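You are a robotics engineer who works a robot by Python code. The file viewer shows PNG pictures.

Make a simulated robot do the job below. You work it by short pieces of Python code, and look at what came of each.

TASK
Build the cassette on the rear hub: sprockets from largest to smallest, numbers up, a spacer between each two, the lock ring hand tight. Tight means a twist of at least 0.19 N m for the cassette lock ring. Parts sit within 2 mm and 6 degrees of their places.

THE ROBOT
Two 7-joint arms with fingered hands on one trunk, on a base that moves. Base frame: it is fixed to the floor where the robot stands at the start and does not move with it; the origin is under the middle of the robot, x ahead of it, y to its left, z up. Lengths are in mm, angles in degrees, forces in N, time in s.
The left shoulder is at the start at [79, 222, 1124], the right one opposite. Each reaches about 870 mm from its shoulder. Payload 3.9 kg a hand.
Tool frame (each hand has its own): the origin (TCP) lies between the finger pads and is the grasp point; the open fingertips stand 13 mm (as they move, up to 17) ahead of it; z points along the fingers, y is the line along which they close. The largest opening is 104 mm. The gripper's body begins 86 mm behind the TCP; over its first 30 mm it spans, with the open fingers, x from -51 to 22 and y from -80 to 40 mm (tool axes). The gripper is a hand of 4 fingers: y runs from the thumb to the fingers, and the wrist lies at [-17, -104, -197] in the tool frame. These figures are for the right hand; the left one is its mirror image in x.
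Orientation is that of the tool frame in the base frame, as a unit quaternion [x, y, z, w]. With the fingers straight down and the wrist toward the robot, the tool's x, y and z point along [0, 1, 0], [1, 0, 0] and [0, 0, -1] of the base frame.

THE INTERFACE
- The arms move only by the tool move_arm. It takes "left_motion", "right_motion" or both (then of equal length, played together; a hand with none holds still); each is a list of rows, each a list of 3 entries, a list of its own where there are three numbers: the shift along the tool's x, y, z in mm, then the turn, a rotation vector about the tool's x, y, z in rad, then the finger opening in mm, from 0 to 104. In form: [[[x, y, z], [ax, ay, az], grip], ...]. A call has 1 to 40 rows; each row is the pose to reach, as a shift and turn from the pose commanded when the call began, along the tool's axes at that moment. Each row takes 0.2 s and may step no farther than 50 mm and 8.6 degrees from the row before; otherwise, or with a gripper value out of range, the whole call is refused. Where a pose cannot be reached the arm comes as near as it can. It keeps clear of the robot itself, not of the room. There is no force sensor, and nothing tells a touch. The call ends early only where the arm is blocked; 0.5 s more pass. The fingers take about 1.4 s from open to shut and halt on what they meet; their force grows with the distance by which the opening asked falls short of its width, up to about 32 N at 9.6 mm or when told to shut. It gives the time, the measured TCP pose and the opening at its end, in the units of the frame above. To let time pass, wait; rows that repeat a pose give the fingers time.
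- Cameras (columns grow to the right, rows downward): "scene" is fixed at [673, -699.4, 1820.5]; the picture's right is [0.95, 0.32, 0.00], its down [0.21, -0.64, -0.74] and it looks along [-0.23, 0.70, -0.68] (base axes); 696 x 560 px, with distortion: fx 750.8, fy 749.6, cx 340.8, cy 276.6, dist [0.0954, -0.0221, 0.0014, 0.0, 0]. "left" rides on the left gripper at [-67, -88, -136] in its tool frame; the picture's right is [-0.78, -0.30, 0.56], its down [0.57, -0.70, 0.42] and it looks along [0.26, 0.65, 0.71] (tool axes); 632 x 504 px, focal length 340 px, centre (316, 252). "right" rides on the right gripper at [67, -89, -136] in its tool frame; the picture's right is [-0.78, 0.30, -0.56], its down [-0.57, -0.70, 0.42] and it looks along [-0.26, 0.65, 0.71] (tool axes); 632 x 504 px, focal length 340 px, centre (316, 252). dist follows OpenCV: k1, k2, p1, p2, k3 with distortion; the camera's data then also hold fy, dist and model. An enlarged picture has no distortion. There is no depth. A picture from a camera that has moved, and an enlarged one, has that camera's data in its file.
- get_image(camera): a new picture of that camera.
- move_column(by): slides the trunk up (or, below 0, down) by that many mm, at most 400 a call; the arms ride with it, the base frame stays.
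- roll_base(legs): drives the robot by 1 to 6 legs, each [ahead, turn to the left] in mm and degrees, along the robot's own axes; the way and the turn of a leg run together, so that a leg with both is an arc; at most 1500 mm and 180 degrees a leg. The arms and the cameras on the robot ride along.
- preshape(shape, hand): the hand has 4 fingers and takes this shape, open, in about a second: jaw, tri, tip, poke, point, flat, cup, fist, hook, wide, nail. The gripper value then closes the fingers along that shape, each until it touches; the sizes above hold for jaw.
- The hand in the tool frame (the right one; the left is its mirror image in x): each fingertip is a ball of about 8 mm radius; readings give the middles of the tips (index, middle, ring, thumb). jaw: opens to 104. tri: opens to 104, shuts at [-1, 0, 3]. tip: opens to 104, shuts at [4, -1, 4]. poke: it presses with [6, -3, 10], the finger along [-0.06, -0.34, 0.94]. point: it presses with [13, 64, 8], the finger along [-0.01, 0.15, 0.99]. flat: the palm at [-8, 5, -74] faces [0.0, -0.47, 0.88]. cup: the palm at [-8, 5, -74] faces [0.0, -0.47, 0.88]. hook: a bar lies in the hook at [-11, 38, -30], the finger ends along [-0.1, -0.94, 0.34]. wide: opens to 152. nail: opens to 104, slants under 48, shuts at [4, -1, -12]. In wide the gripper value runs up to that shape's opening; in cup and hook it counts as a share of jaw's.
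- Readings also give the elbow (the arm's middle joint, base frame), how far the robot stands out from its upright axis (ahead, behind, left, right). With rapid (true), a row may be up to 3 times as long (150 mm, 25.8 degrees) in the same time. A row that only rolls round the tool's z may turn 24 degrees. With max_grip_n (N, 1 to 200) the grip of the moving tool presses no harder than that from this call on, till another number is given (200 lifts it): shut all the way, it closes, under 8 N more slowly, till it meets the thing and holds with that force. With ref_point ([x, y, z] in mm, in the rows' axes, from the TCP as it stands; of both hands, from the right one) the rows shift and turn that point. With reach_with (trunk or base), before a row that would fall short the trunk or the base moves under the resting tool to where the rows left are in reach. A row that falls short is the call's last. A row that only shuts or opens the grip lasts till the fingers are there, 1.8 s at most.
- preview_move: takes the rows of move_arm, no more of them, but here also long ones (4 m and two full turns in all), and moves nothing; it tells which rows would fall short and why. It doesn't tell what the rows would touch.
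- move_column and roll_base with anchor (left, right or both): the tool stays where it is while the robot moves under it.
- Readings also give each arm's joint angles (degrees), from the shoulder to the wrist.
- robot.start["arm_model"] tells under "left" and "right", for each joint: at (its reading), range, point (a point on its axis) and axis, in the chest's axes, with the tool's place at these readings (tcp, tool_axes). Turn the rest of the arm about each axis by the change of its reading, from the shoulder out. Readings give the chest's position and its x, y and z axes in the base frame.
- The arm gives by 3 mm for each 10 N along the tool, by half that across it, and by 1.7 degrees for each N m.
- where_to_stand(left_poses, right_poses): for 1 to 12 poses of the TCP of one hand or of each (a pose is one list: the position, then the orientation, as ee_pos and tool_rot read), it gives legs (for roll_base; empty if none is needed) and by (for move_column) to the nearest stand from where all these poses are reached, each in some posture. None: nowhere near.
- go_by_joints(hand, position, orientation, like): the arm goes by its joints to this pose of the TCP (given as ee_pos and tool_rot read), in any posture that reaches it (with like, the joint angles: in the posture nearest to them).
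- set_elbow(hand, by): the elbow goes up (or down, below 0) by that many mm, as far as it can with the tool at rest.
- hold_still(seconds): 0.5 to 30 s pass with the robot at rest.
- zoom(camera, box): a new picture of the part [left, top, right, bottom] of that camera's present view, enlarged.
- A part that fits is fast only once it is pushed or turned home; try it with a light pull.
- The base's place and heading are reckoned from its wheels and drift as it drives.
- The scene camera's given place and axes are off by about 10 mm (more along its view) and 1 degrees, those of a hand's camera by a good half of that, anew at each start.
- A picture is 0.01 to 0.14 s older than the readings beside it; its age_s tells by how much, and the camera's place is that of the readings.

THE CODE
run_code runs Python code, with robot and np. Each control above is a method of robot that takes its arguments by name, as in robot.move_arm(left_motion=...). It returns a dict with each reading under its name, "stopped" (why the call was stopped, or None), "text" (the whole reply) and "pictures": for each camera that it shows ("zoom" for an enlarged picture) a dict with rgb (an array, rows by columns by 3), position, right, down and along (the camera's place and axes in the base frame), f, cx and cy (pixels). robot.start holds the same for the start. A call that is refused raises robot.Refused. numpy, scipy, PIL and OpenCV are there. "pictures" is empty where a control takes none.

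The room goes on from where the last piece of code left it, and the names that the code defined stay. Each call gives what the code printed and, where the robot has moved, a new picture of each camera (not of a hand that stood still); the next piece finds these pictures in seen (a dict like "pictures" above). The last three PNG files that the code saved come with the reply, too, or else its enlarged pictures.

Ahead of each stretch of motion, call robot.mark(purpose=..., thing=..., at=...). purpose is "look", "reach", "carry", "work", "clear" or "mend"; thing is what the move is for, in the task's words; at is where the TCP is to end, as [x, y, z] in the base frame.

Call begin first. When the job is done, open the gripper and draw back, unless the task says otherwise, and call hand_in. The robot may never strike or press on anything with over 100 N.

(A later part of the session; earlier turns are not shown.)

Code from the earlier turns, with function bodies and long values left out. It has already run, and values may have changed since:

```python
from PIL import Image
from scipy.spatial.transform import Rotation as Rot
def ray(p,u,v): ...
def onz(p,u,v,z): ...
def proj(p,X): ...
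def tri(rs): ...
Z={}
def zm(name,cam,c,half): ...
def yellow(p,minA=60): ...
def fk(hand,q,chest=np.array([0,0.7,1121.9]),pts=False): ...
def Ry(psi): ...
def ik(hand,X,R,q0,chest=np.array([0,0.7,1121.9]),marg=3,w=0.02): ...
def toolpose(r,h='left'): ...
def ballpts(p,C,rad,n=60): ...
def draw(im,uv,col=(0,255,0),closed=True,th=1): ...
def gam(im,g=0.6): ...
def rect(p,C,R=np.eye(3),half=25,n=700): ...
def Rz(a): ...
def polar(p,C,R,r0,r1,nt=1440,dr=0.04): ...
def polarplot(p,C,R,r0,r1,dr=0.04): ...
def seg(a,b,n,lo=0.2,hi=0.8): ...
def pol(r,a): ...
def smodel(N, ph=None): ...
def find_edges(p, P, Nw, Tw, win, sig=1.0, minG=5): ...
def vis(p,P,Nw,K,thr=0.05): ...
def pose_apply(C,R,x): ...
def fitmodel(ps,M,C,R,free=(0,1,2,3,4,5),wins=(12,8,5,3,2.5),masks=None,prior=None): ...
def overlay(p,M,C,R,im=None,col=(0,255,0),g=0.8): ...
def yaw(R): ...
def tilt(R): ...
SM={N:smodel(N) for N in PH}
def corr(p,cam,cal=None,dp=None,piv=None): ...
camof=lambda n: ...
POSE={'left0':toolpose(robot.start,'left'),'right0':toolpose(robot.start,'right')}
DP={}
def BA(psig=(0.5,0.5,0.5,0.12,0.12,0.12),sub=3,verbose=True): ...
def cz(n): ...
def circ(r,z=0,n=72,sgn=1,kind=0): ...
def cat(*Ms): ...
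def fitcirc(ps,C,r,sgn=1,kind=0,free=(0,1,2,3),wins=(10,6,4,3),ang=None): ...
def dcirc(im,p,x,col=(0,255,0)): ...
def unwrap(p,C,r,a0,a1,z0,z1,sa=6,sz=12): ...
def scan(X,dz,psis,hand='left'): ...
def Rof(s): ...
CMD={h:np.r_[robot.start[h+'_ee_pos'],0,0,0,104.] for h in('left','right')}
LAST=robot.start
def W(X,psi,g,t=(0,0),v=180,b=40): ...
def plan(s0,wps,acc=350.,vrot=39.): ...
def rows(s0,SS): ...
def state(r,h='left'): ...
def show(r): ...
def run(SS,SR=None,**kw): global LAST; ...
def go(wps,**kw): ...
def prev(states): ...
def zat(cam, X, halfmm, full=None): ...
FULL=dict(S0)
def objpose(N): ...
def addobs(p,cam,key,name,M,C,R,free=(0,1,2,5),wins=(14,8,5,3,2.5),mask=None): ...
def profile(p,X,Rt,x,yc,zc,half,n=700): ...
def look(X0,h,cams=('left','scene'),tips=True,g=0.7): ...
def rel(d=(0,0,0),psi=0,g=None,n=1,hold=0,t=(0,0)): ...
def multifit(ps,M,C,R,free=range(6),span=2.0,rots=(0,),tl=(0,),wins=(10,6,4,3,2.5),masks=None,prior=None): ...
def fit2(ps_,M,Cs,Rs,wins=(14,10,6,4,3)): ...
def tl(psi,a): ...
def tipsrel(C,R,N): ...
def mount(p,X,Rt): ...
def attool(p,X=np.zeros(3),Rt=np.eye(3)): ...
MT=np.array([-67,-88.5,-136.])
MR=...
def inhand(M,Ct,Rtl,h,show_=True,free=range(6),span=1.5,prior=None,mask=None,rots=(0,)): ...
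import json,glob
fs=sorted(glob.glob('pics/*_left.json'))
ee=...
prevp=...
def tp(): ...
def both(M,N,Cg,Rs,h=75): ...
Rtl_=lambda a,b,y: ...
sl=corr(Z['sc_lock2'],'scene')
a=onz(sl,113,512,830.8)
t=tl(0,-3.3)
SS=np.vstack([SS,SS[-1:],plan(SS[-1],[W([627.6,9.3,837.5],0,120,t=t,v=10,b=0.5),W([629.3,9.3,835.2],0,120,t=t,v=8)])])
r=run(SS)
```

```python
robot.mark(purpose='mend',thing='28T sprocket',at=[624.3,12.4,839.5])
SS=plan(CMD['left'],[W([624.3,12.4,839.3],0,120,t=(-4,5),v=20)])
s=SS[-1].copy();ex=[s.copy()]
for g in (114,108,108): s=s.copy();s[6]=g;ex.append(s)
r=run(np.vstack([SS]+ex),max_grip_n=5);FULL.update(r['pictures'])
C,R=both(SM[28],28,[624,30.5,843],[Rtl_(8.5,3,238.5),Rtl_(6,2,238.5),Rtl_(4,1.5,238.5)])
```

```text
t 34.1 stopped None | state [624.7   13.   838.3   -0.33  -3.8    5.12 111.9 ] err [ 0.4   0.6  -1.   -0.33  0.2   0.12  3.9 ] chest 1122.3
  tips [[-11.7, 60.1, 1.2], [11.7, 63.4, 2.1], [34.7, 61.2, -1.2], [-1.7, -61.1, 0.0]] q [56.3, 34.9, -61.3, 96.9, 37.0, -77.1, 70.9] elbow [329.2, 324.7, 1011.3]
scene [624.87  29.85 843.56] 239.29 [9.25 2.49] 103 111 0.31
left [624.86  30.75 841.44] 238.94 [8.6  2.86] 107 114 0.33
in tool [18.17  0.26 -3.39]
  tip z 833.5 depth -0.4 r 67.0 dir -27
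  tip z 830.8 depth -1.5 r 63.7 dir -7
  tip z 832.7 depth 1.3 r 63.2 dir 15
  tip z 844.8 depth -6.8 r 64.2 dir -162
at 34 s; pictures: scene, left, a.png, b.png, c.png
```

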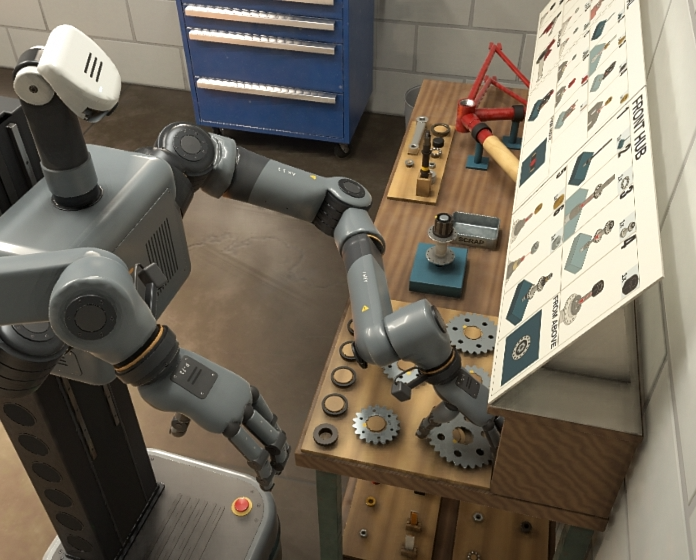

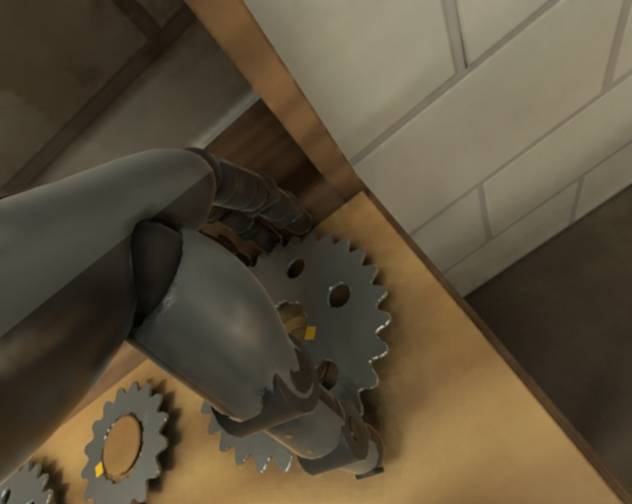

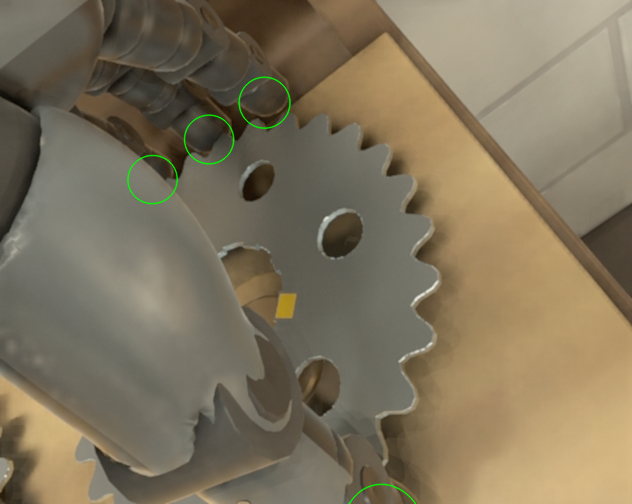

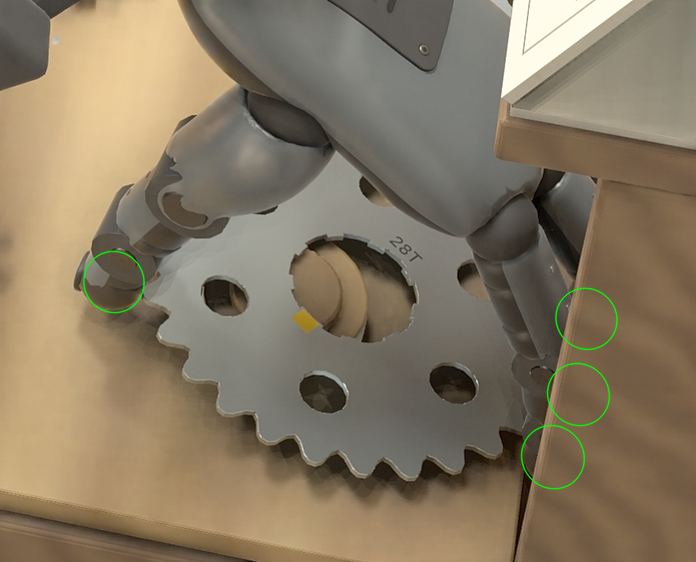

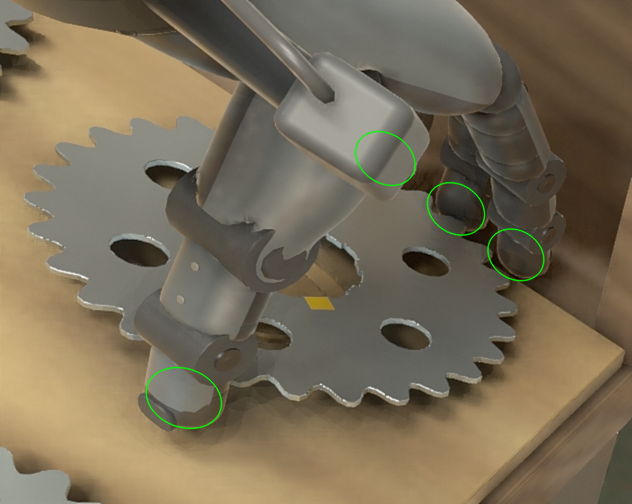

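```python
robot.mark(purpose='mend',thing='28T sprocket',at=[624.3,12.4,835.9])
r=run(rel((0,0,-3.4),t=(0,-3.0),n=5));FULL.update(r['pictures'])
C,R=both(SM[28],28,[624.8,30.5,843.3],[Rtl_(8.5,3,239),Rtl_(5,2,239),Rtl_(2,1,239)])
```

```text
t 35.4 stopped None | state [624.    12.   834.5   -0.32  -3.97   2.2  110.7 ] err [-0.3  -0.4  -1.4  -0.32  0.03  0.2   2.7 ] chest 1122.3
  tips [[-12.3, 58.7, 2.3], [11.7, 63.4, 2.1], [34.7, 61.2, -1.2], [-1.0, -59.9, 1.0]] q [55.0, 35.5, -62.2, 98.4, 33.2, -75.8, 72.6] elbow [324.6, 328.1, 1007.1]
scene [625.43  29.96 844.07] 238.68 [9.34 1.08] 104 117 0.45
left [625.64  31.15 840.71] 238.49 [8.1  2.82] 97 106 0.3
in tool [18.38  1.05 -6.14]
  tip z 832.2 depth -1.9 r 65.8 dir -29
  tip z 830.6 depth -1.6 r 63.2 dir -7
  tip z 832.4 depth 1.0 r 62.5 dir 15
  tip z 837.2 depth -13.0 r 63.0 dir -162
at 35 s; pictures: scene, a.png, b.png, c.png
```

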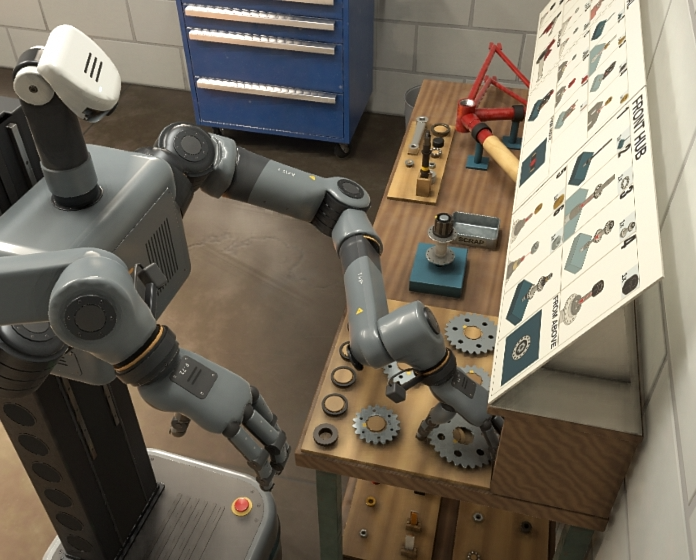

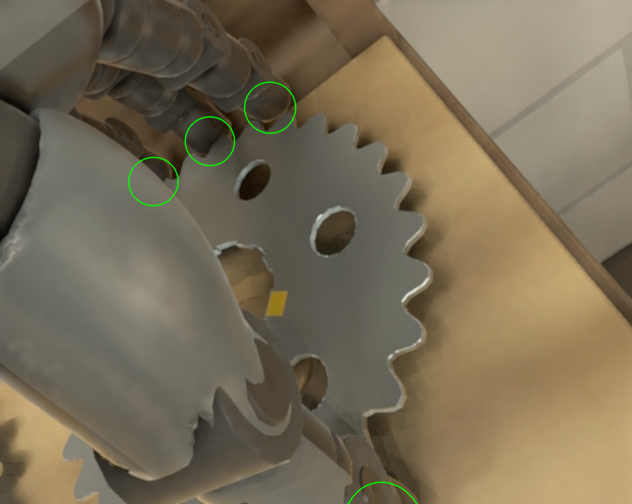

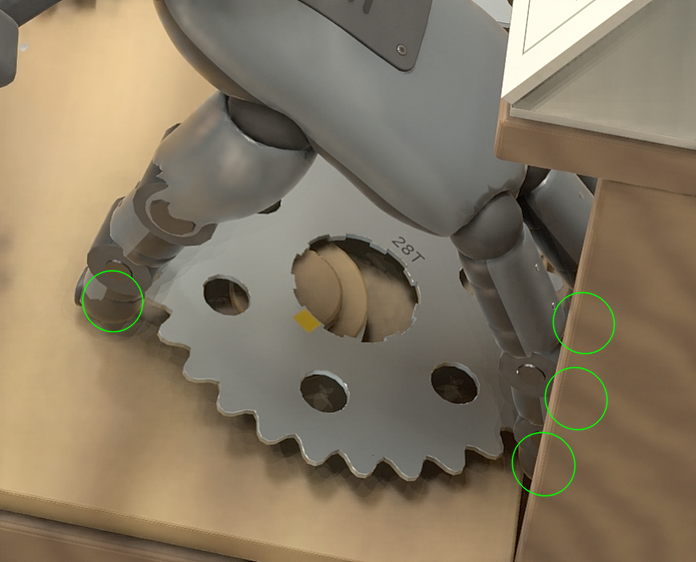

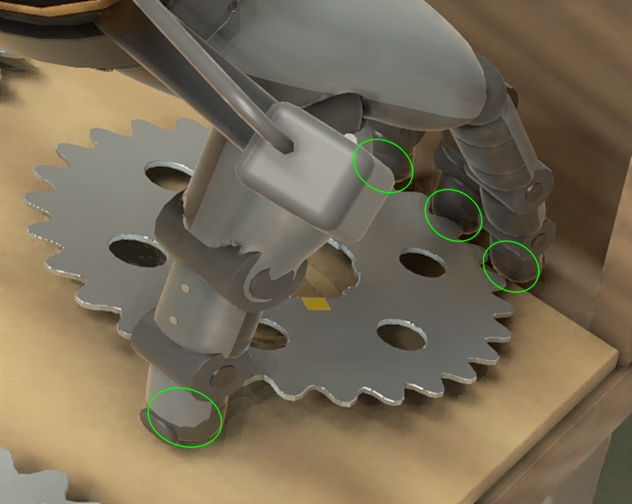

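```python
from scipy.optimize import linprog
PEG=np.array([607.7,25.3])
def onboard(P): return np.minimum(674.7-(P[...,1]-41.6)*0.0929-P[...,0],P[...,1]-(-64+(P[...,0]-387.4)*0.065))
def hmap(P):
    d=np.linalg.norm(P-PEG,axis=-1);h=np.where(onboard(P)>0,0,-8.)
    h=np.where(d<21.8,8,h);return np.where(d<14.5,11.5,h)
rr,aa=np.meshgrid(np.linspace(17,57.5,60),np.radians(np.arange(0,360,2)));A2=np.c_[(rr*np.cos(aa)).ravel(),(rr*np.sin(aa)).ravel()]
def rest(c):
    h=hmap(A2+c);s=linprog([1,0,0],A_ub=-np.c_[np.ones(len(A2)),A2],b_ub=-h,bounds=[(None,None)]*3);return s.x
def floorh(P):
    d=-onboard(P);return 7.7 if d<0 else max(np.sqrt(max(7.7**2-d*d,0)),-0.3)
for c in [(625,31),(625,10),(625,0),(622,0),(625,-5),(622,-8),(626,-12),(623,48),(623,54)]:
    c=np.array(c,float);z0,sx,sy=rest(c);out=[]
    for psi in ([0,10,20,30] if c[1]<30 else [0,-10,-20,-30]):
        row=[]
        for a in(-28,-7,15,197):
            u=pol(1,psi+a);row.append(z0+2+56.5*(sx*u[0]+sy*u[1])-floorh(c+64.3*u))
        out.append((psi,np.round(row,0).astype(int).tolist()))
    print(c,'top h %.1f tilt %.1f dir %.0f'%(z0+2,np.degrees(np.hypot(sx,sy)),np.degrees(np.arctan2(-sy,-sx))),out)
```

```text
[625.  31.] top h 11.5 tilt 9.9 dir 18 [(0, [-2, 3, 2, 14]), (-10, [-2, 4, 2, 13]), (-20, [0, -2, 3, 13]), (-30, [1, -2, 3, 12])]
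[625.  10.] top h 11.3 tilt 9.3 dir -42 [(0, [-5, 4, 6, 8]), (10, [-1, 5, 8, 7]), (20, [4, 6, 2, 5]), (30, [5, 7, 3, 4])]
[625.   0.] top h 10.9 tilt 8.9 dir -55 [(0, [-5, 5, 8, 6]), (10, [-1, 6, 7, 4]), (20, [5, 8, 4, 3]), (30, [6, 9, 5, 1])]
[622.   0.] top h 11.0 tilt 9.0 dir -60 [(0, [-4, 2, 6, 5]), (10, [-3, 7, 4, 4]), (20, [1, 6, 4, 2]), (30, [7, 4, 6, 1])]
[625.  -5.] top h 10.2 tilt 10.8 dir -86 [(0, [-3, 8, 12, 0]), (10, [1, 10, 10, -2]), (20, [8, 12, 8, -3]), (30, [10, 12, 9, -5])]
[622.  -8.] top h 9.7 tilt 10.9 dir -86 [(0, [-4, 3, 7, 0]), (10, [-2, 7, 7, -2]), (20, [2, 8, 8, -4]), (30, [7, 7, 9, -5])]
[626. -12.] top h 8.9 tilt 10.9 dir -86 [(0, [-4, 7, 11, -1]), (10, [0, 9, 10, -3]), (20, [7, 11, 7, -5]), (30, [9, 12, 8, 1])]
[623.  48.] top h 11.1 tilt 9.1 dir 56 [(0, [3, 7, 4, 10]), (-10, [4, 8, 5, 9]), (-20, [6, 3, 7, 8]), (-30, [7, 4, 8, 7])]
[623.  54.] top h 10.7 tilt 8.7 dir 62 [(0, [4, 8, 5, 9]), (-10, [5, 9, 6, 8]), (-20, [6, 4, 7, 7]), (-30, [7, 4, 9, 5])]
at 35 s; pictures: none, as the robot has not moved
```

```python
robot.mark(purpose='mend',thing='28T sprocket',at=[626,31,840.5])
r=go([W([624.8,16,838.5],0,108,t=(-4,1.4),v=20,b=3),W([626,31,840.5],0,108,t=(-4,1),v=25)]);FULL.update(r['pictures'])
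z0,sx,sy=rest(np.array([627,49.5]));Rg=Rtl_(-np.degrees(sx),-np.degrees(sy),238.5)
C,R=both(SM[28],28,[627,49.5,843],[Rg,Rtl_(6,4,238.5),Rtl_(5,7,235),Rtl_(5,7,242)])
```

```text
t 36.8 stopped None | state [625.    30.5  841.8    0.2   -4.14   1.05  97.9 ] err [ -1.    -0.5    1.3    0.2   -0.14   0.05 -10.1 ] chest 1122.3
  tips [[-12.3, 54.4, 3.6], [11.1, 59.3, 4.1], [34.7, 61.2, -1.2], [0.0, -57.9, 2.4]] q [53.5, 38.4, -61.0, 100.7, 32.5, -75.1, 72.2] elbow [318.0, 343.4, 1007.6]
scene [630.51  62.27 824.42] 237.25 [8.9  5.76] 81 96 0.67
left [631.98  50.71 840.18] 238.83 [ 8.62 -0.57] 62 76 0.58
in tool [19.66  6.06 -1.21]
  tip z 836.8 depth 4.3 r 58.0 dir -34
  tip z 834.5 depth 2.5 r 54.1 dir -9
  tip z 838.1 depth 6.0 r 56.8 dir 15
  tip z 839.2 depth -10.4 r 66.2 dir -163
at 37 s; pictures: scene, left, a.png, b.png, c.png
```

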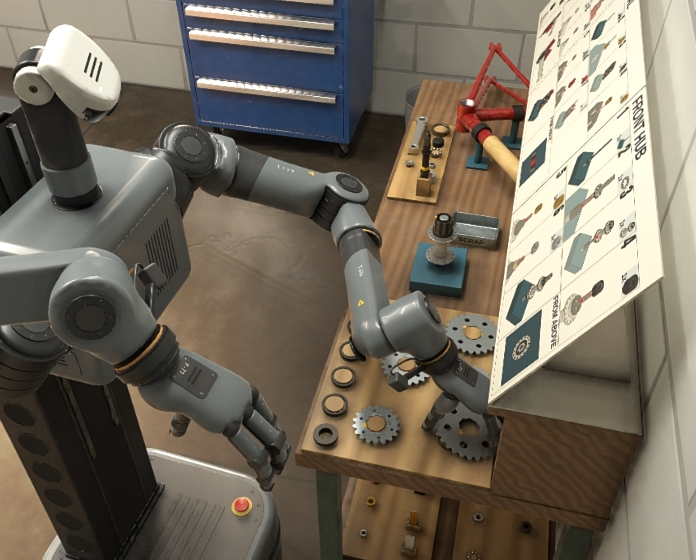

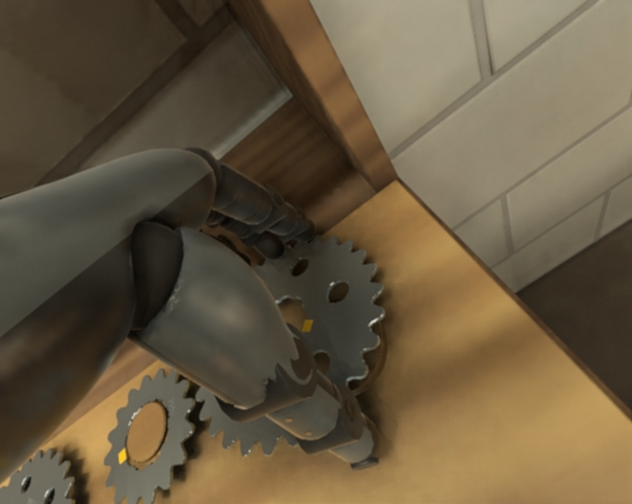

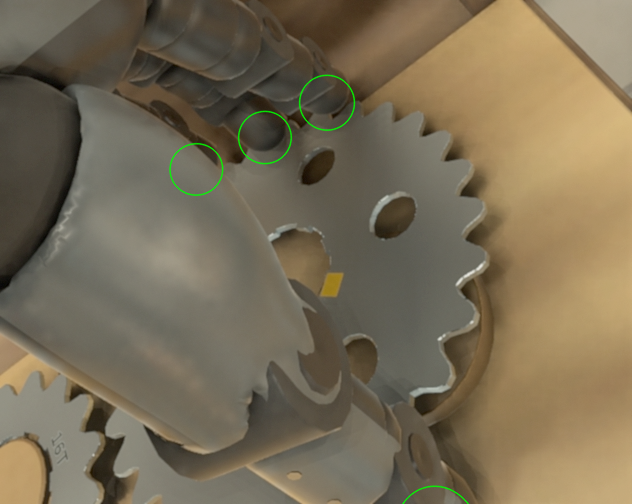

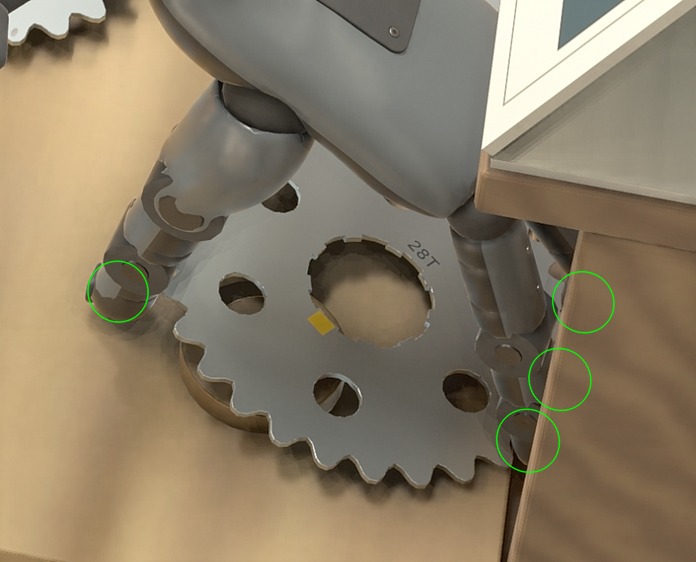

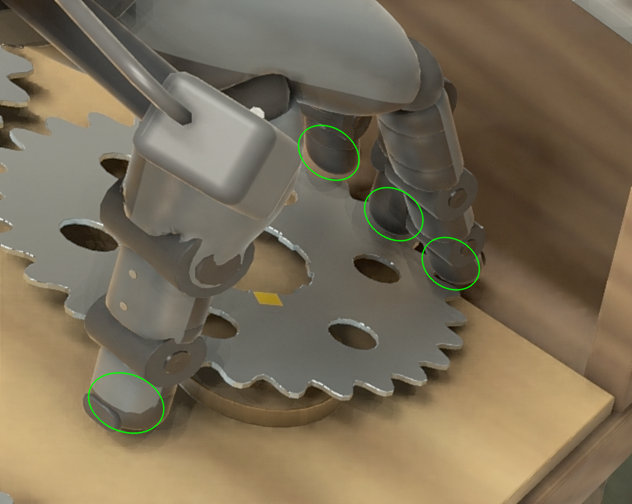

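```python
robot.mark(purpose='mend',thing='28T sprocket',at=[630,32,849])
SS=np.vstack([rel((0,0,4)),rel((0,0,8.5)),rel((2,1,8.5),g=122),rel((4,1,8.5),g=122)])
r=run(SS);FULL.update(r['pictures'])
z0,sx,sy=rest(np.array([632,50.5]));print(z0,np.degrees(sx),np.degrees(sy));Rg=Rtl_(-np.degrees(sx),-np.degrees(sy),238.8)
C,R=both(SM[28],28,[631.5,50.5,832.6+z0],[Rg,Rtl_(9,3,238.8),Rtl_(8,7,236),Rtl_(8,7,241)])
```

```text
t 38.1 stopped None | state [628.6   32.5  848.2    0.2   -4.22   1.29 128.5 ] err [-1.4   0.5  -0.8   0.2  -0.22  0.29  6.5 ] chest 1122.3
  tips [[-12.8, 67.1, -2.1], [10.6, 69.8, -0.8], [36.7, 71.0, -6.8], [-0.6, -69.3, -3.2]] q [54.1, 38.4, -60.4, 100.5, 33.5, -75.6, 71.5] elbow [320.4, 341.9, 1009.2]
8.42741164879327 -5.8476245301553345 -6.055392464641309
scene [632.9   55.14 834.52] 238.3 [7.43 8.1 ] 96 110 0.53
left [633.69  50.4  841.8 ] 237.77 [6.41 5.25] 102 110 0.23
in tool [18.86  3.92  5.74]
  tip z 850.5 depth 12.9 r 69.9 dir -26
  tip z 847.4 depth 12.3 r 65.6 dir -7
  tip z 851.5 depth 18.8 r 68.0 dir 16
  tip z 853.8 depth 2.0 r 76.3 dir -165
at 38 s; pictures: scene, left, a.png, b.png, c.png
```

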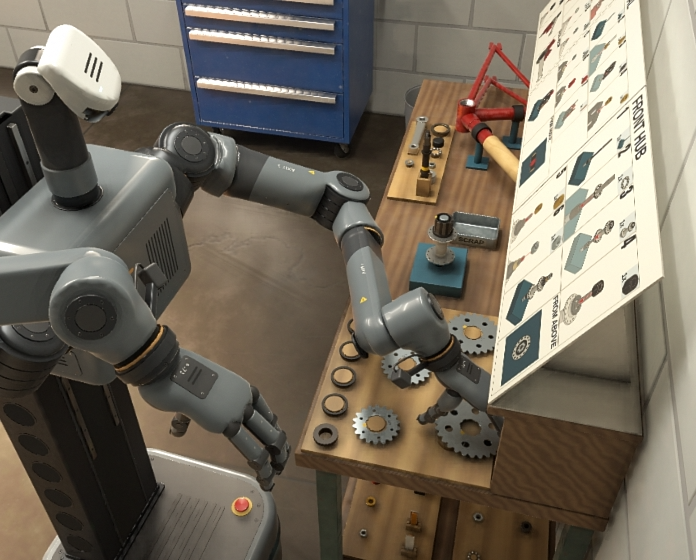

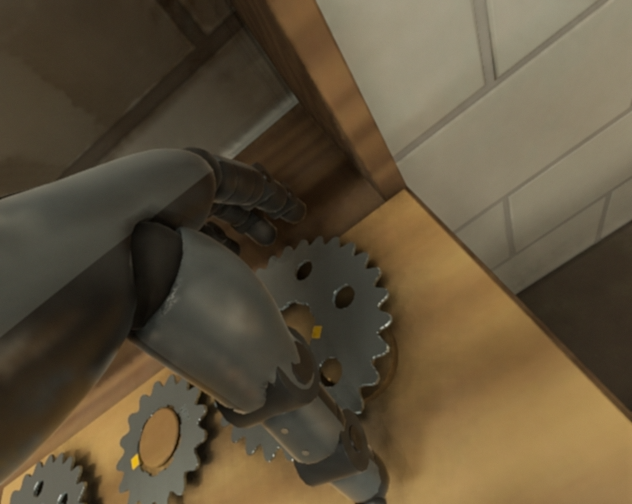

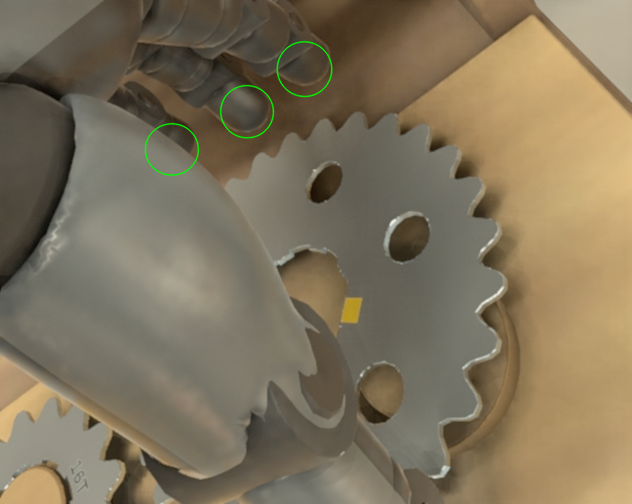

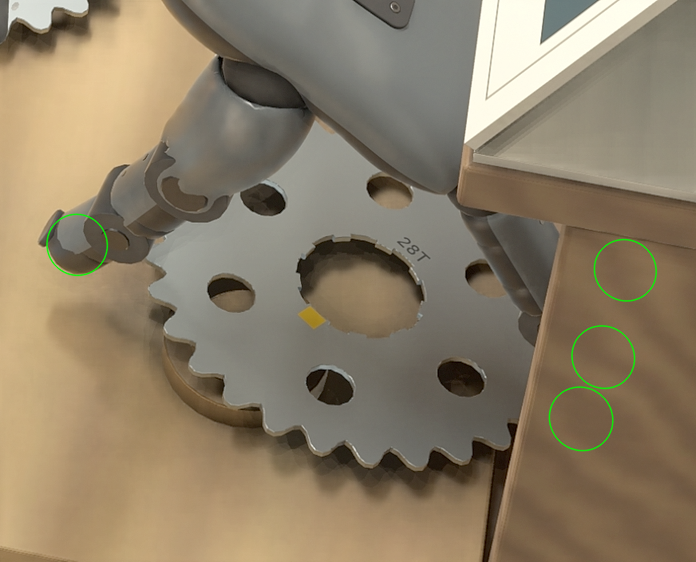

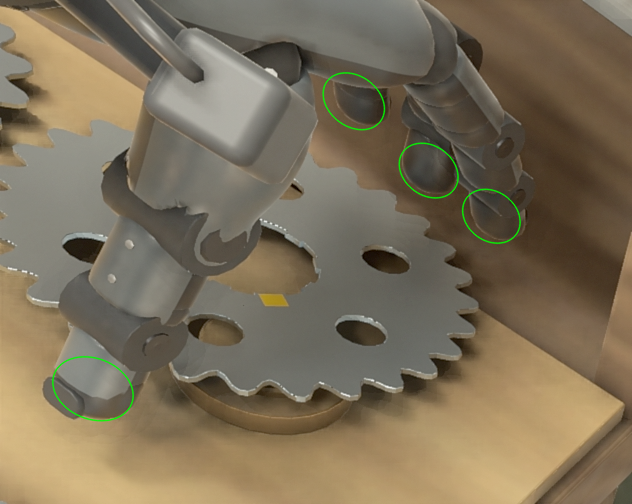

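```python
def tilts(psi,pitch,roll):
    # pitch>0: finger side up; roll>0: ring side down
    y=pol(1,psi);x=pol(1,psi+90);return tuple(-pitch*x-roll*y)
robot.mark(purpose='reach',thing='28T sprocket',at=[632.5,30.6,836.3])
t=tilts(-5,-2.4,8)
SS=plan(CMD['left'],[W([633,30.6,847],-5,122,t=t,v=30,b=2),W([632.5,30.6,836.3],-5,122,t=t,v=30)])
s=SS[-1].copy();ex=[s.copy()]
for g in (116,110,106,106): s=s.copy();s[6]=g;ex.append(s)
r=run(np.vstack([SS]+ex),max_grip_n=6);FULL.update(r['pictures'])
C,R=both(SM[28],28,C,[R,Rtl_(8,6,238)])
```

```text
t 41.3 stopped None | state [633.1   30.9  836.4   -5.13  -7.73   3.19 109.7 ] err [ 0.6   0.3   0.1  -0.13  0.03  0.1   3.7 ] chest 1121.2
  tips [[-11.6, 57.7, 2.4], [11.0, 61.3, 2.3], [35.0, 62.8, -0.8], [-0.6, -60.9, -0.5]] q [53.2, 40.2, -59.7, 99.4, 38.4, -68.1, 66.2] elbow [315.1, 350.5, 1009.1]
scene [634.89  49.05 846.03] 238.13 [5.7  0.38] 102 121 0.56
left [634.3   51.62 840.77] 238.51 [5.64 5.54] 96 101 0.24
in tool [20.27 -0.28 -7.35]
  tip z 833.0 depth -6.0 r 66.6 dir -35
  tip z 829.8 depth -6.5 r 62.7 dir -15
  tip z 829.5 depth -4.1 r 65.0 dir 7
  tip z 839.5 depth -8.9 r 63.9 dir -166
at 41 s; pictures: scene, left, a.png, b.png, c.png
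```

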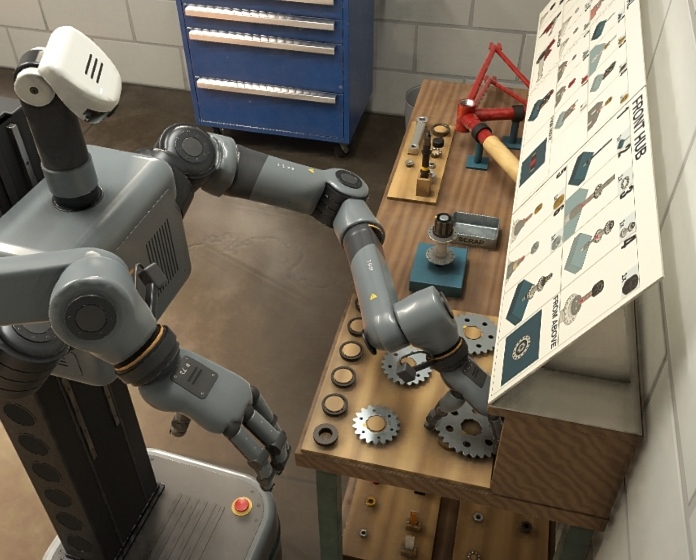

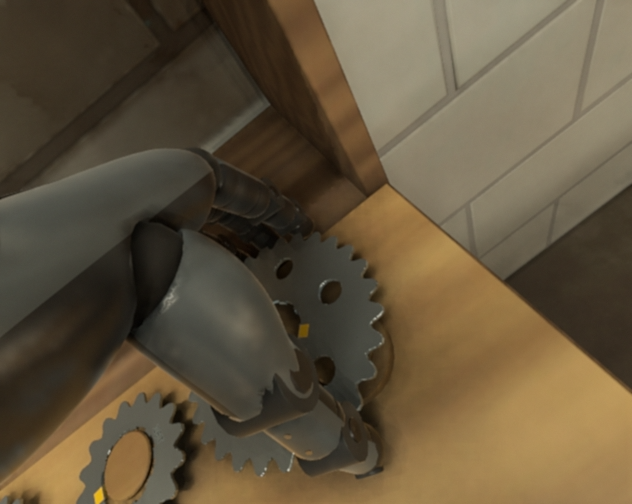

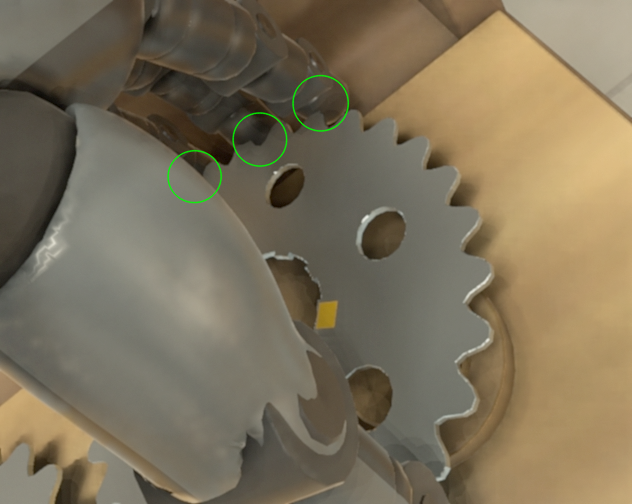

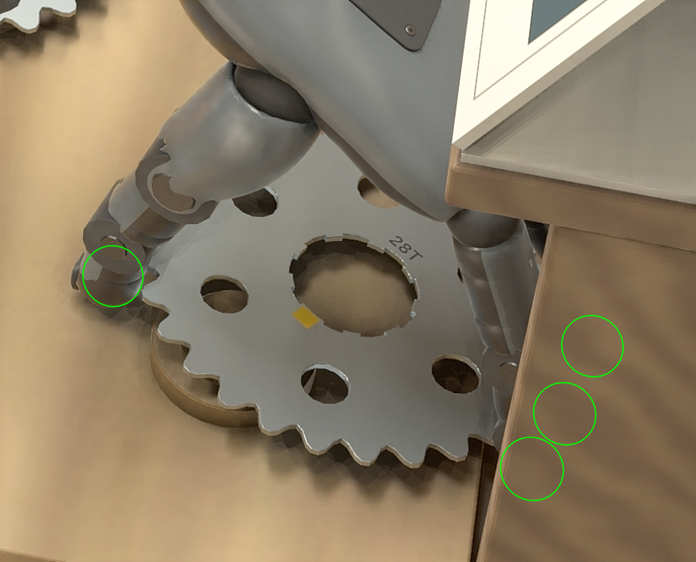

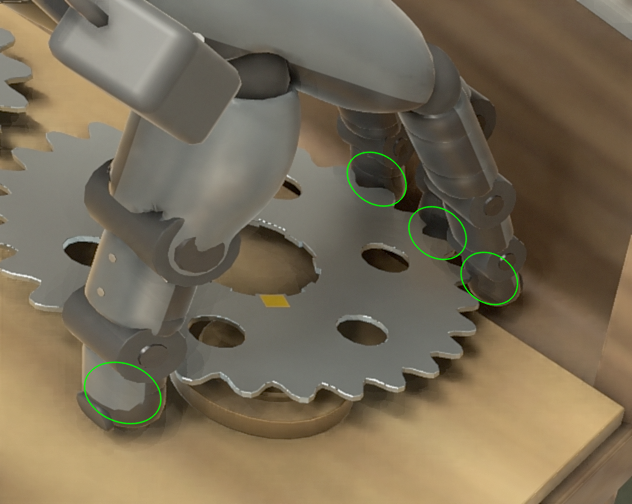

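```python
robot.mark(purpose='carry',thing='28T sprocket',at=[632.5,30,842.3])
r=run(rel((0,-0.6,6),n=4));FULL.update(r['pictures'])
C,R=both(SM[28],28,C+[0,-0.6,5],[R,Rtl_(8,3,238),Rtl_(4,8,238)])
```

```text
t 42.7 stopped None | state [632.4   29.6  841.    -5.31  -7.88   3.37 106.  ] err [-0.1  -0.4  -1.3  -0.31 -0.12  0.28  0.  ] chest 1121.2
  tips [[-12.1, 55.1, 4.0], [11.5, 60.1, 3.3], [34.8, 61.1, -0.3], [0.1, -62.4, 0.2]] q [53.5, 40.3, -59.4, 99.7, 38.9, -68.7, 66.1] elbow [318.3, 350.2, 1008.4]
scene [632.29  55.13 838.96] 237.27 [3.89 7.54] 100 114 0.3
left [632.12  53.17 841.93] 237.13 [3.3 7.4] 91 102 0.34
in tool [22.87 -2.5  -2.79]
  tip z 837.5 depth -6.5 r 67.4 dir -37
  tip z 834.6 depth -6.0 r 63.6 dir -16
  tip z 834.9 depth -2.6 r 64.7 dir 5
  tip z 845.0 depth -2.8 r 64.1 dir -164
at 43 s; pictures: scene, left, a.png, b.png, c.png
```

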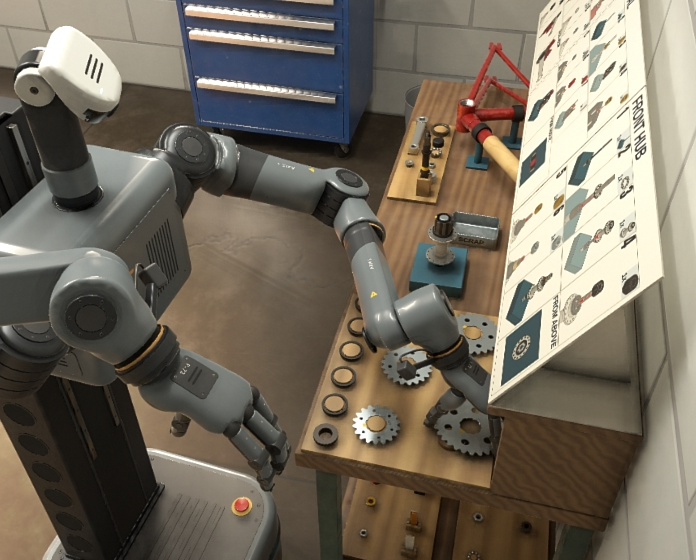

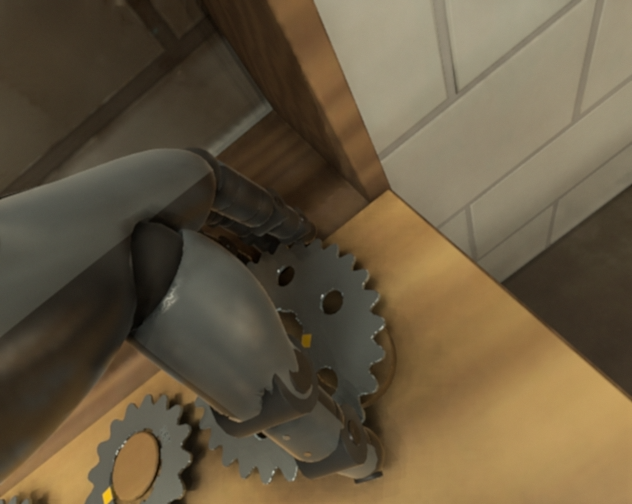

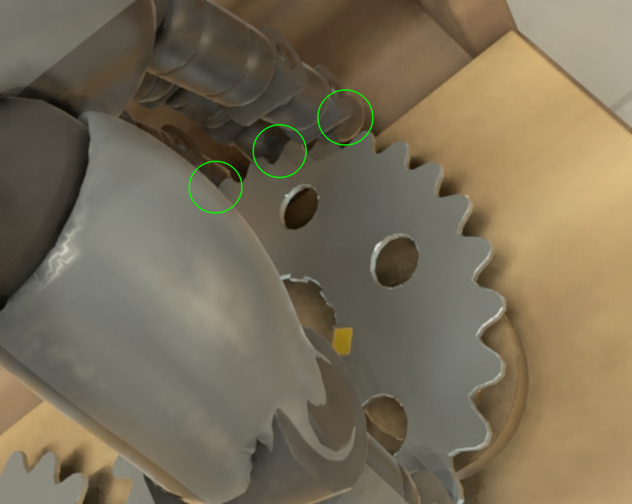

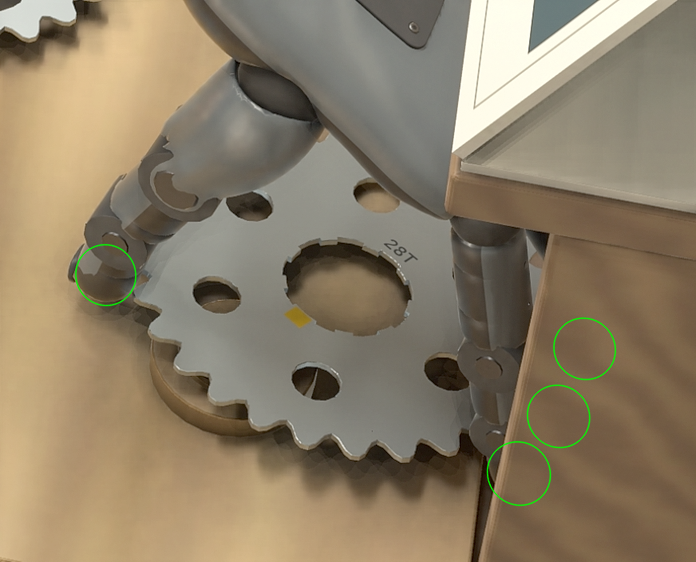

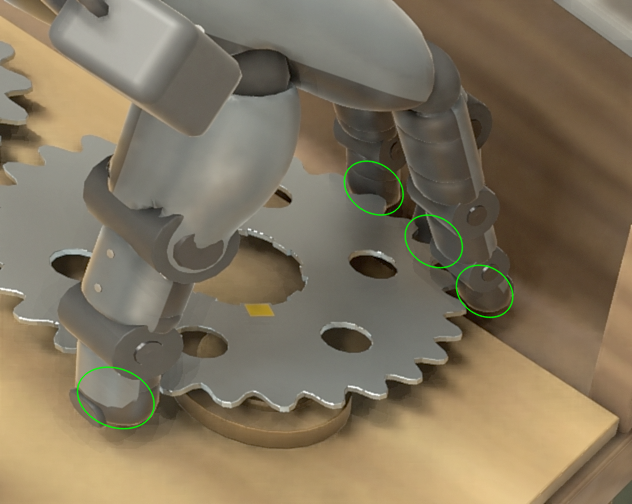

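```python
import json
def lastzooms(n):
    fs=sorted(glob.glob('pics/*_zoom.json'))[-n:];out=[]
    for f in fs:
        j=json.load(open(f));j={k:(np.array(v,float) if isinstance(v,list) else v) for k,v in j.items()};j['rgb']=np.array(Image.open(f[:-4]+'png').convert('RGB'));out.append(j)
    return out
zl,zs_,zr=lastzooms(3);X,Rt=tp()
ps=corr(zs_,'scene');pr=corr(zr,'right',None,DP['r1'],POSE['r1'][0])
for nm,a,b in [('IP',(115,244),(149,353)),('MP',(172,188),(199,255)),('iDIP',(489,438),(487,273)),('iPIP',(487,368),(477,213))]:
    P,e=tri([ray(ps,*a),ray(pr,*b)]);print(nm,Rt.T@(P-X),e)
p1=zat('right',X+Rt@[0,-60,-10],20);p2=zat('scene',X+Rt@[0,-60,-10],20);p3=zat('right',X+Rt@[10,60,-8],30)
for p_,f in zip((p1,p2,p3),'abc'): Image.fromarray(gam(p_['rgb'],0.6)).save(f+'.png')
```

```text
IP [-10.73 -60.08 -21.36] [0.06332950816331472, 0.06332950816317526]
MP [-16.83 -48.14 -52.78] [0.5584690671943281, 0.5584690671943162]
iDIP [-20.74  45.71 -12.06] [0.22119179630935296, 0.2211917963092969]
iPIP [-21.37  40.25 -36.4 ] [0.3945405275183283, 0.39454052751828206]
at 43 s; pictures: a.png, b.png, c.png
```

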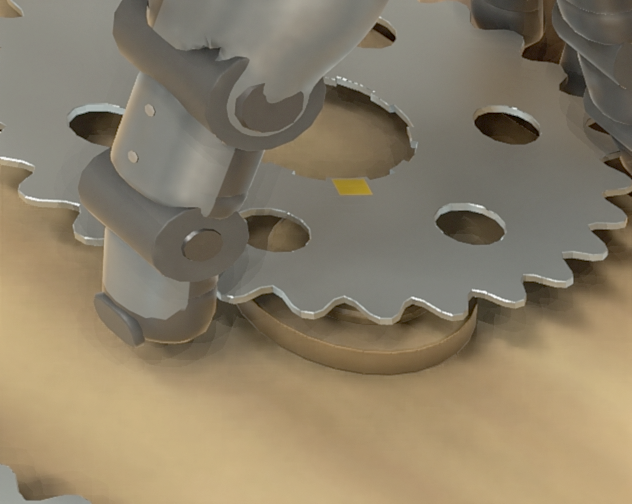

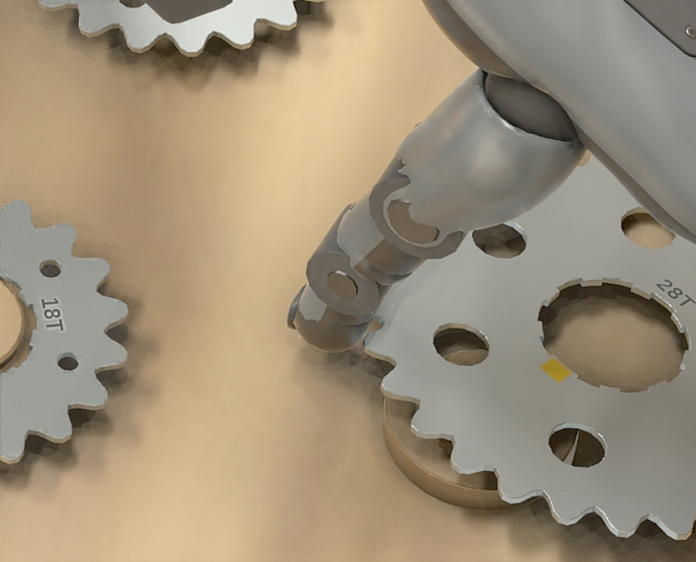

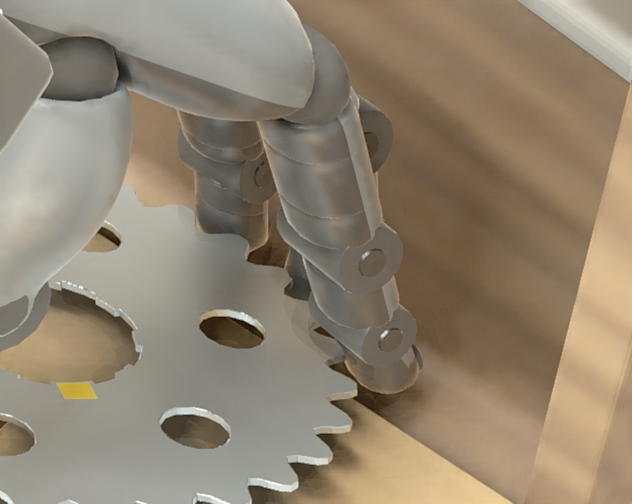

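```python
robot.mark(purpose='mend',thing='28T sprocket',at=[630.5,39.5,836.6])
SS=rel((0,0,-4.5),n=2,hold=1);s=SS[-1].copy();s[6]=122
t=tilts(-12,-2.0,8)
SS=np.vstack([SS,s,plan(s,[W([630.3,39.6,836.8],-12,122,t=t,v=25)])])
r=run(SS);FULL.update(r['pictures'])
C,R=both(SM[28],28,[632.3,53,841],[Rtl_(6,5.5,237.3),Rtl_(5,7,237.3)])
```

```text
t 45.3 stopped None | state [630.8   38.7  835.6  -12.27  -7.27   3.72 117.5 ] err [ 0.5  -0.9  -1.2  -0.27  0.14  0.1  -4.5 ] chest 1121.2
  tips [[-12.6, 66.5, -0.6], [11.4, 67.6, -2.0], [36.0, 67.7, -6.0], [-1.3, -68.3, -4.3]] q [52.5, 42.9, -59.0, 100.4, 42.4, -63.9, 57.9] elbow [311.9, 361.9, 1014.7]
scene [632.86  54.61 840.41] 237.73 [4.31 6.84] 117 126 0.28
left [632.89  54.21 841.72] 237.63 [4.18 6.7 ] 111 115 0.31
in tool [14.02 -0.75 -6.88]
  tip z 836.7 depth -5.4 r 72.4 dir -34
  tip z 834.7 depth -4.2 r 68.4 dir -15
  tip z 835.3 depth -0.4 r 71.9 dir 5
  tip z 843.7 depth -3.2 r 69.2 dir -179
at 45 s; pictures: scene, left, a.png, b.png, c.png
```

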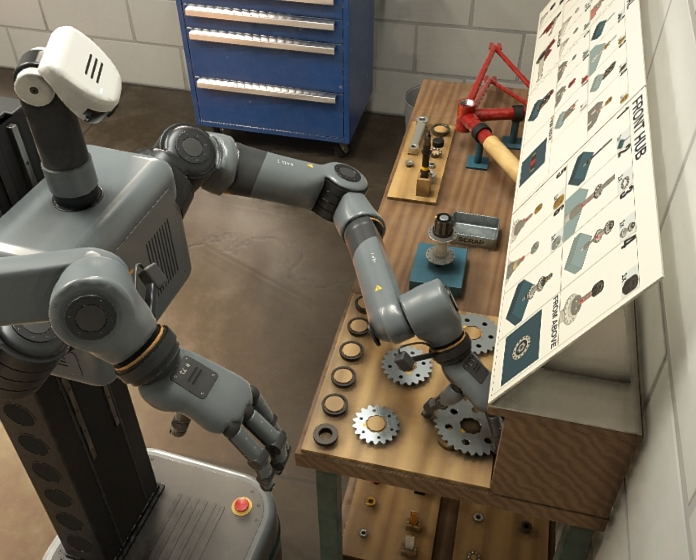

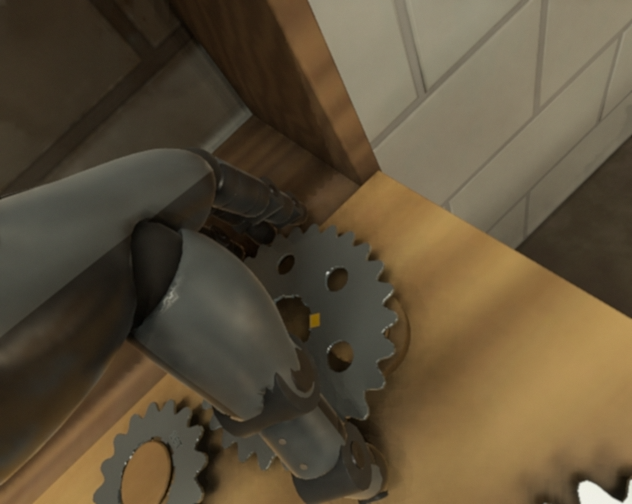

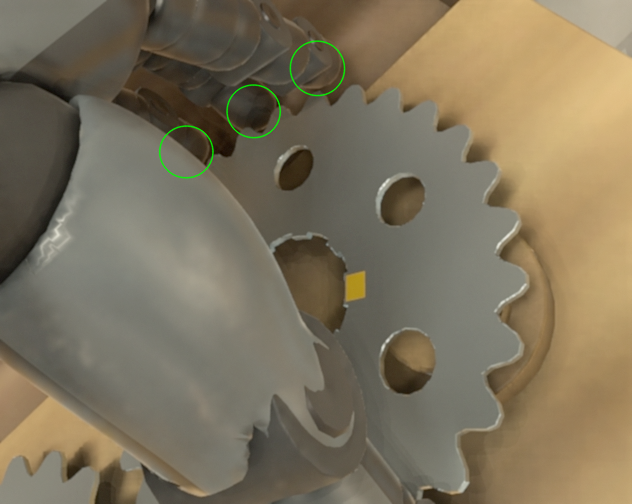

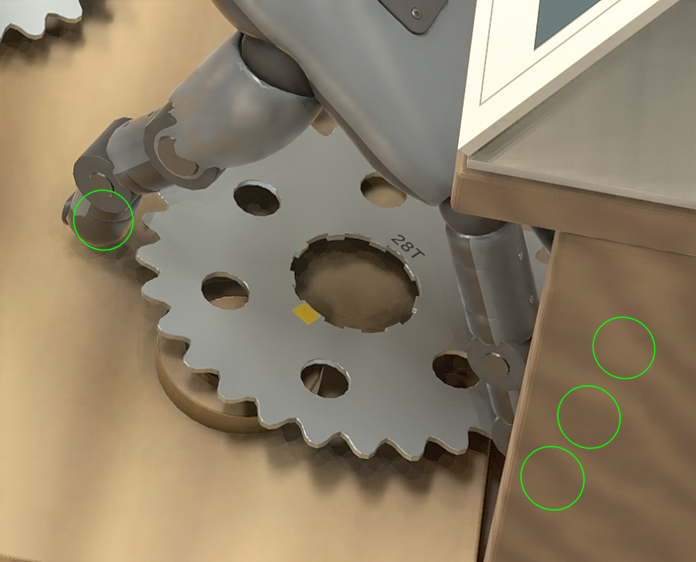

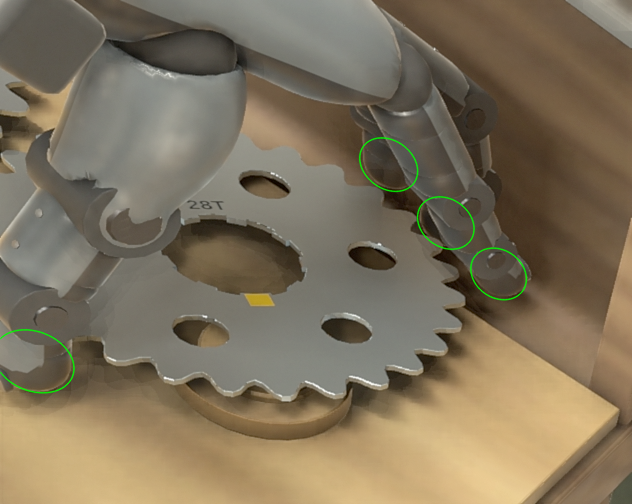

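```python
def joints(lst):
    zl,zs_,zr=lastzooms(3);X,Rt=tp()
    ps=corr(zs_,'scene');pr=corr(zr,'right',None,DP['r1'],POSE['r1'][0])
    for nm,a,b in lst:
        P,e=tri([ray(ps,*a),ray(pr,*b)]);print(nm,Rt.T@(P-X),np.round(e,1))
joints([('IP',(99,183),(51,318)),('MP',(176,153),(134,227)),('iPIP',(496,362),(473,208))])
print(LAST['text'])
```

```text
IP [-12.53 -67.87 -26.56] [0.2 0.2]
MP [-17.66 -48.19 -53.48] [0.3 0.3]
iPIP [-23.22  46.35 -39.15] [0.4 0.4]
time_s: 45.3
left_ee_pos: [630.8, 38.7, 835.6]
left_tool_rot: [0.776, 0.627, -0.065, 0.029]
left_grip_width: 117.5
left_shape: wide
left_fingertips: [[-12.6, 66.5, -0.6], [11.4, 67.6, -2.0], [36.0, 67.7, -6.0], [-1.3, -68.3, -4.3]]
left_joint angles: [52.5, 42.9, -59.0, 100.4, 42.4, -63.9, 57.9]
left_elbow: [311.9, 361.9, 1014.7]
right_ee_pos: [400.1, -279.1, 1140.7]
right_tool_rot: [0.707, 0.707, 0.0, 0.0]
right_grip_width: 103.7
right_shape: jaw
right_fingertips: [[11.5, 58.6, 2.9], [-11.6, 59.9, 3.7], [-34.9, 59.8, -0.3], [-0.4, -60.5, 1.4]]
right_joint angles: [55.8, 145.0, -20.7, 143.7, 127.4, -55.4, 38.5]
right_elbow: [-36.1, -409.7, 1313.8]
left joints allow a turn about the tool's z of: [110.0, -120.0]
trunk travel left (down, up): [-575.0, 365.0]
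robot x, y, heading: [0.1, 0.3, -0.1]
stands out: [719.0, 235.0, 435.0, 488.0]
chest position: [0.3, -0.7, 1121.2]
chest axes: [[1.0, 0.0, -0.0001], [0.0, 1.0, 0.0], [0.0001, 0.0, 1.0]]
at 45 s; pictures: none, as the robot has not moved
```

```python
robot.mark(purpose='reach',thing='28T sprocket',at=[630,40.3,836])
t=tilts(-12,-1.5,8);s=np.r_[630.0,40.5,836.1,-12,t,122];ex=[s.copy()]
for g in (116,110,104,98,98): s=s.copy();s[6]=g;ex.append(s)
r=run(np.array(ex),max_grip_n=16);FULL.update(r['pictures'])
C,R=both(SM[28],28,C,[R,Rtl_(2,7,237.3),Rtl_(6,3,237.3)])
```

```text
t 47.1 stopped None | state [630.5   39.2  837.2  -12.31  -7.5    3.09 105.9 ] err [ 0.5  -1.3   1.1  -0.31  0.01 -0.04  7.9 ] chest 1121.2
  tips [[-11.8, 55.1, 4.3], [11.0, 61.4, 1.5], [34.9, 59.3, -0.2], [-0.5, -61.0, -0.2]] q [52.0, 43.3, -58.9, 100.9, 41.7, -63.3, 58.2] elbow [311.2, 367.8, 1010.8]
scene [633.74  66.69 827.51] 237.88 [6.37 4.  ] 101 112 0.28
left [633.63  57.27 839.77] 239.17 [7.1  3.73] 100 108 0.31
in tool [16.49 -0.12 -6.02]
  tip z 832.1 depth -4.3 r 62.7 dir -40
  tip z 831.6 depth -2.1 r 62.2 dir -18
  tip z 830.0 depth -1.8 r 62.5 dir 4
  tip z 837.9 depth -10.0 r 62.7 dir -176
at 47 s; pictures: scene, left, a.png, b.png, c.png
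```

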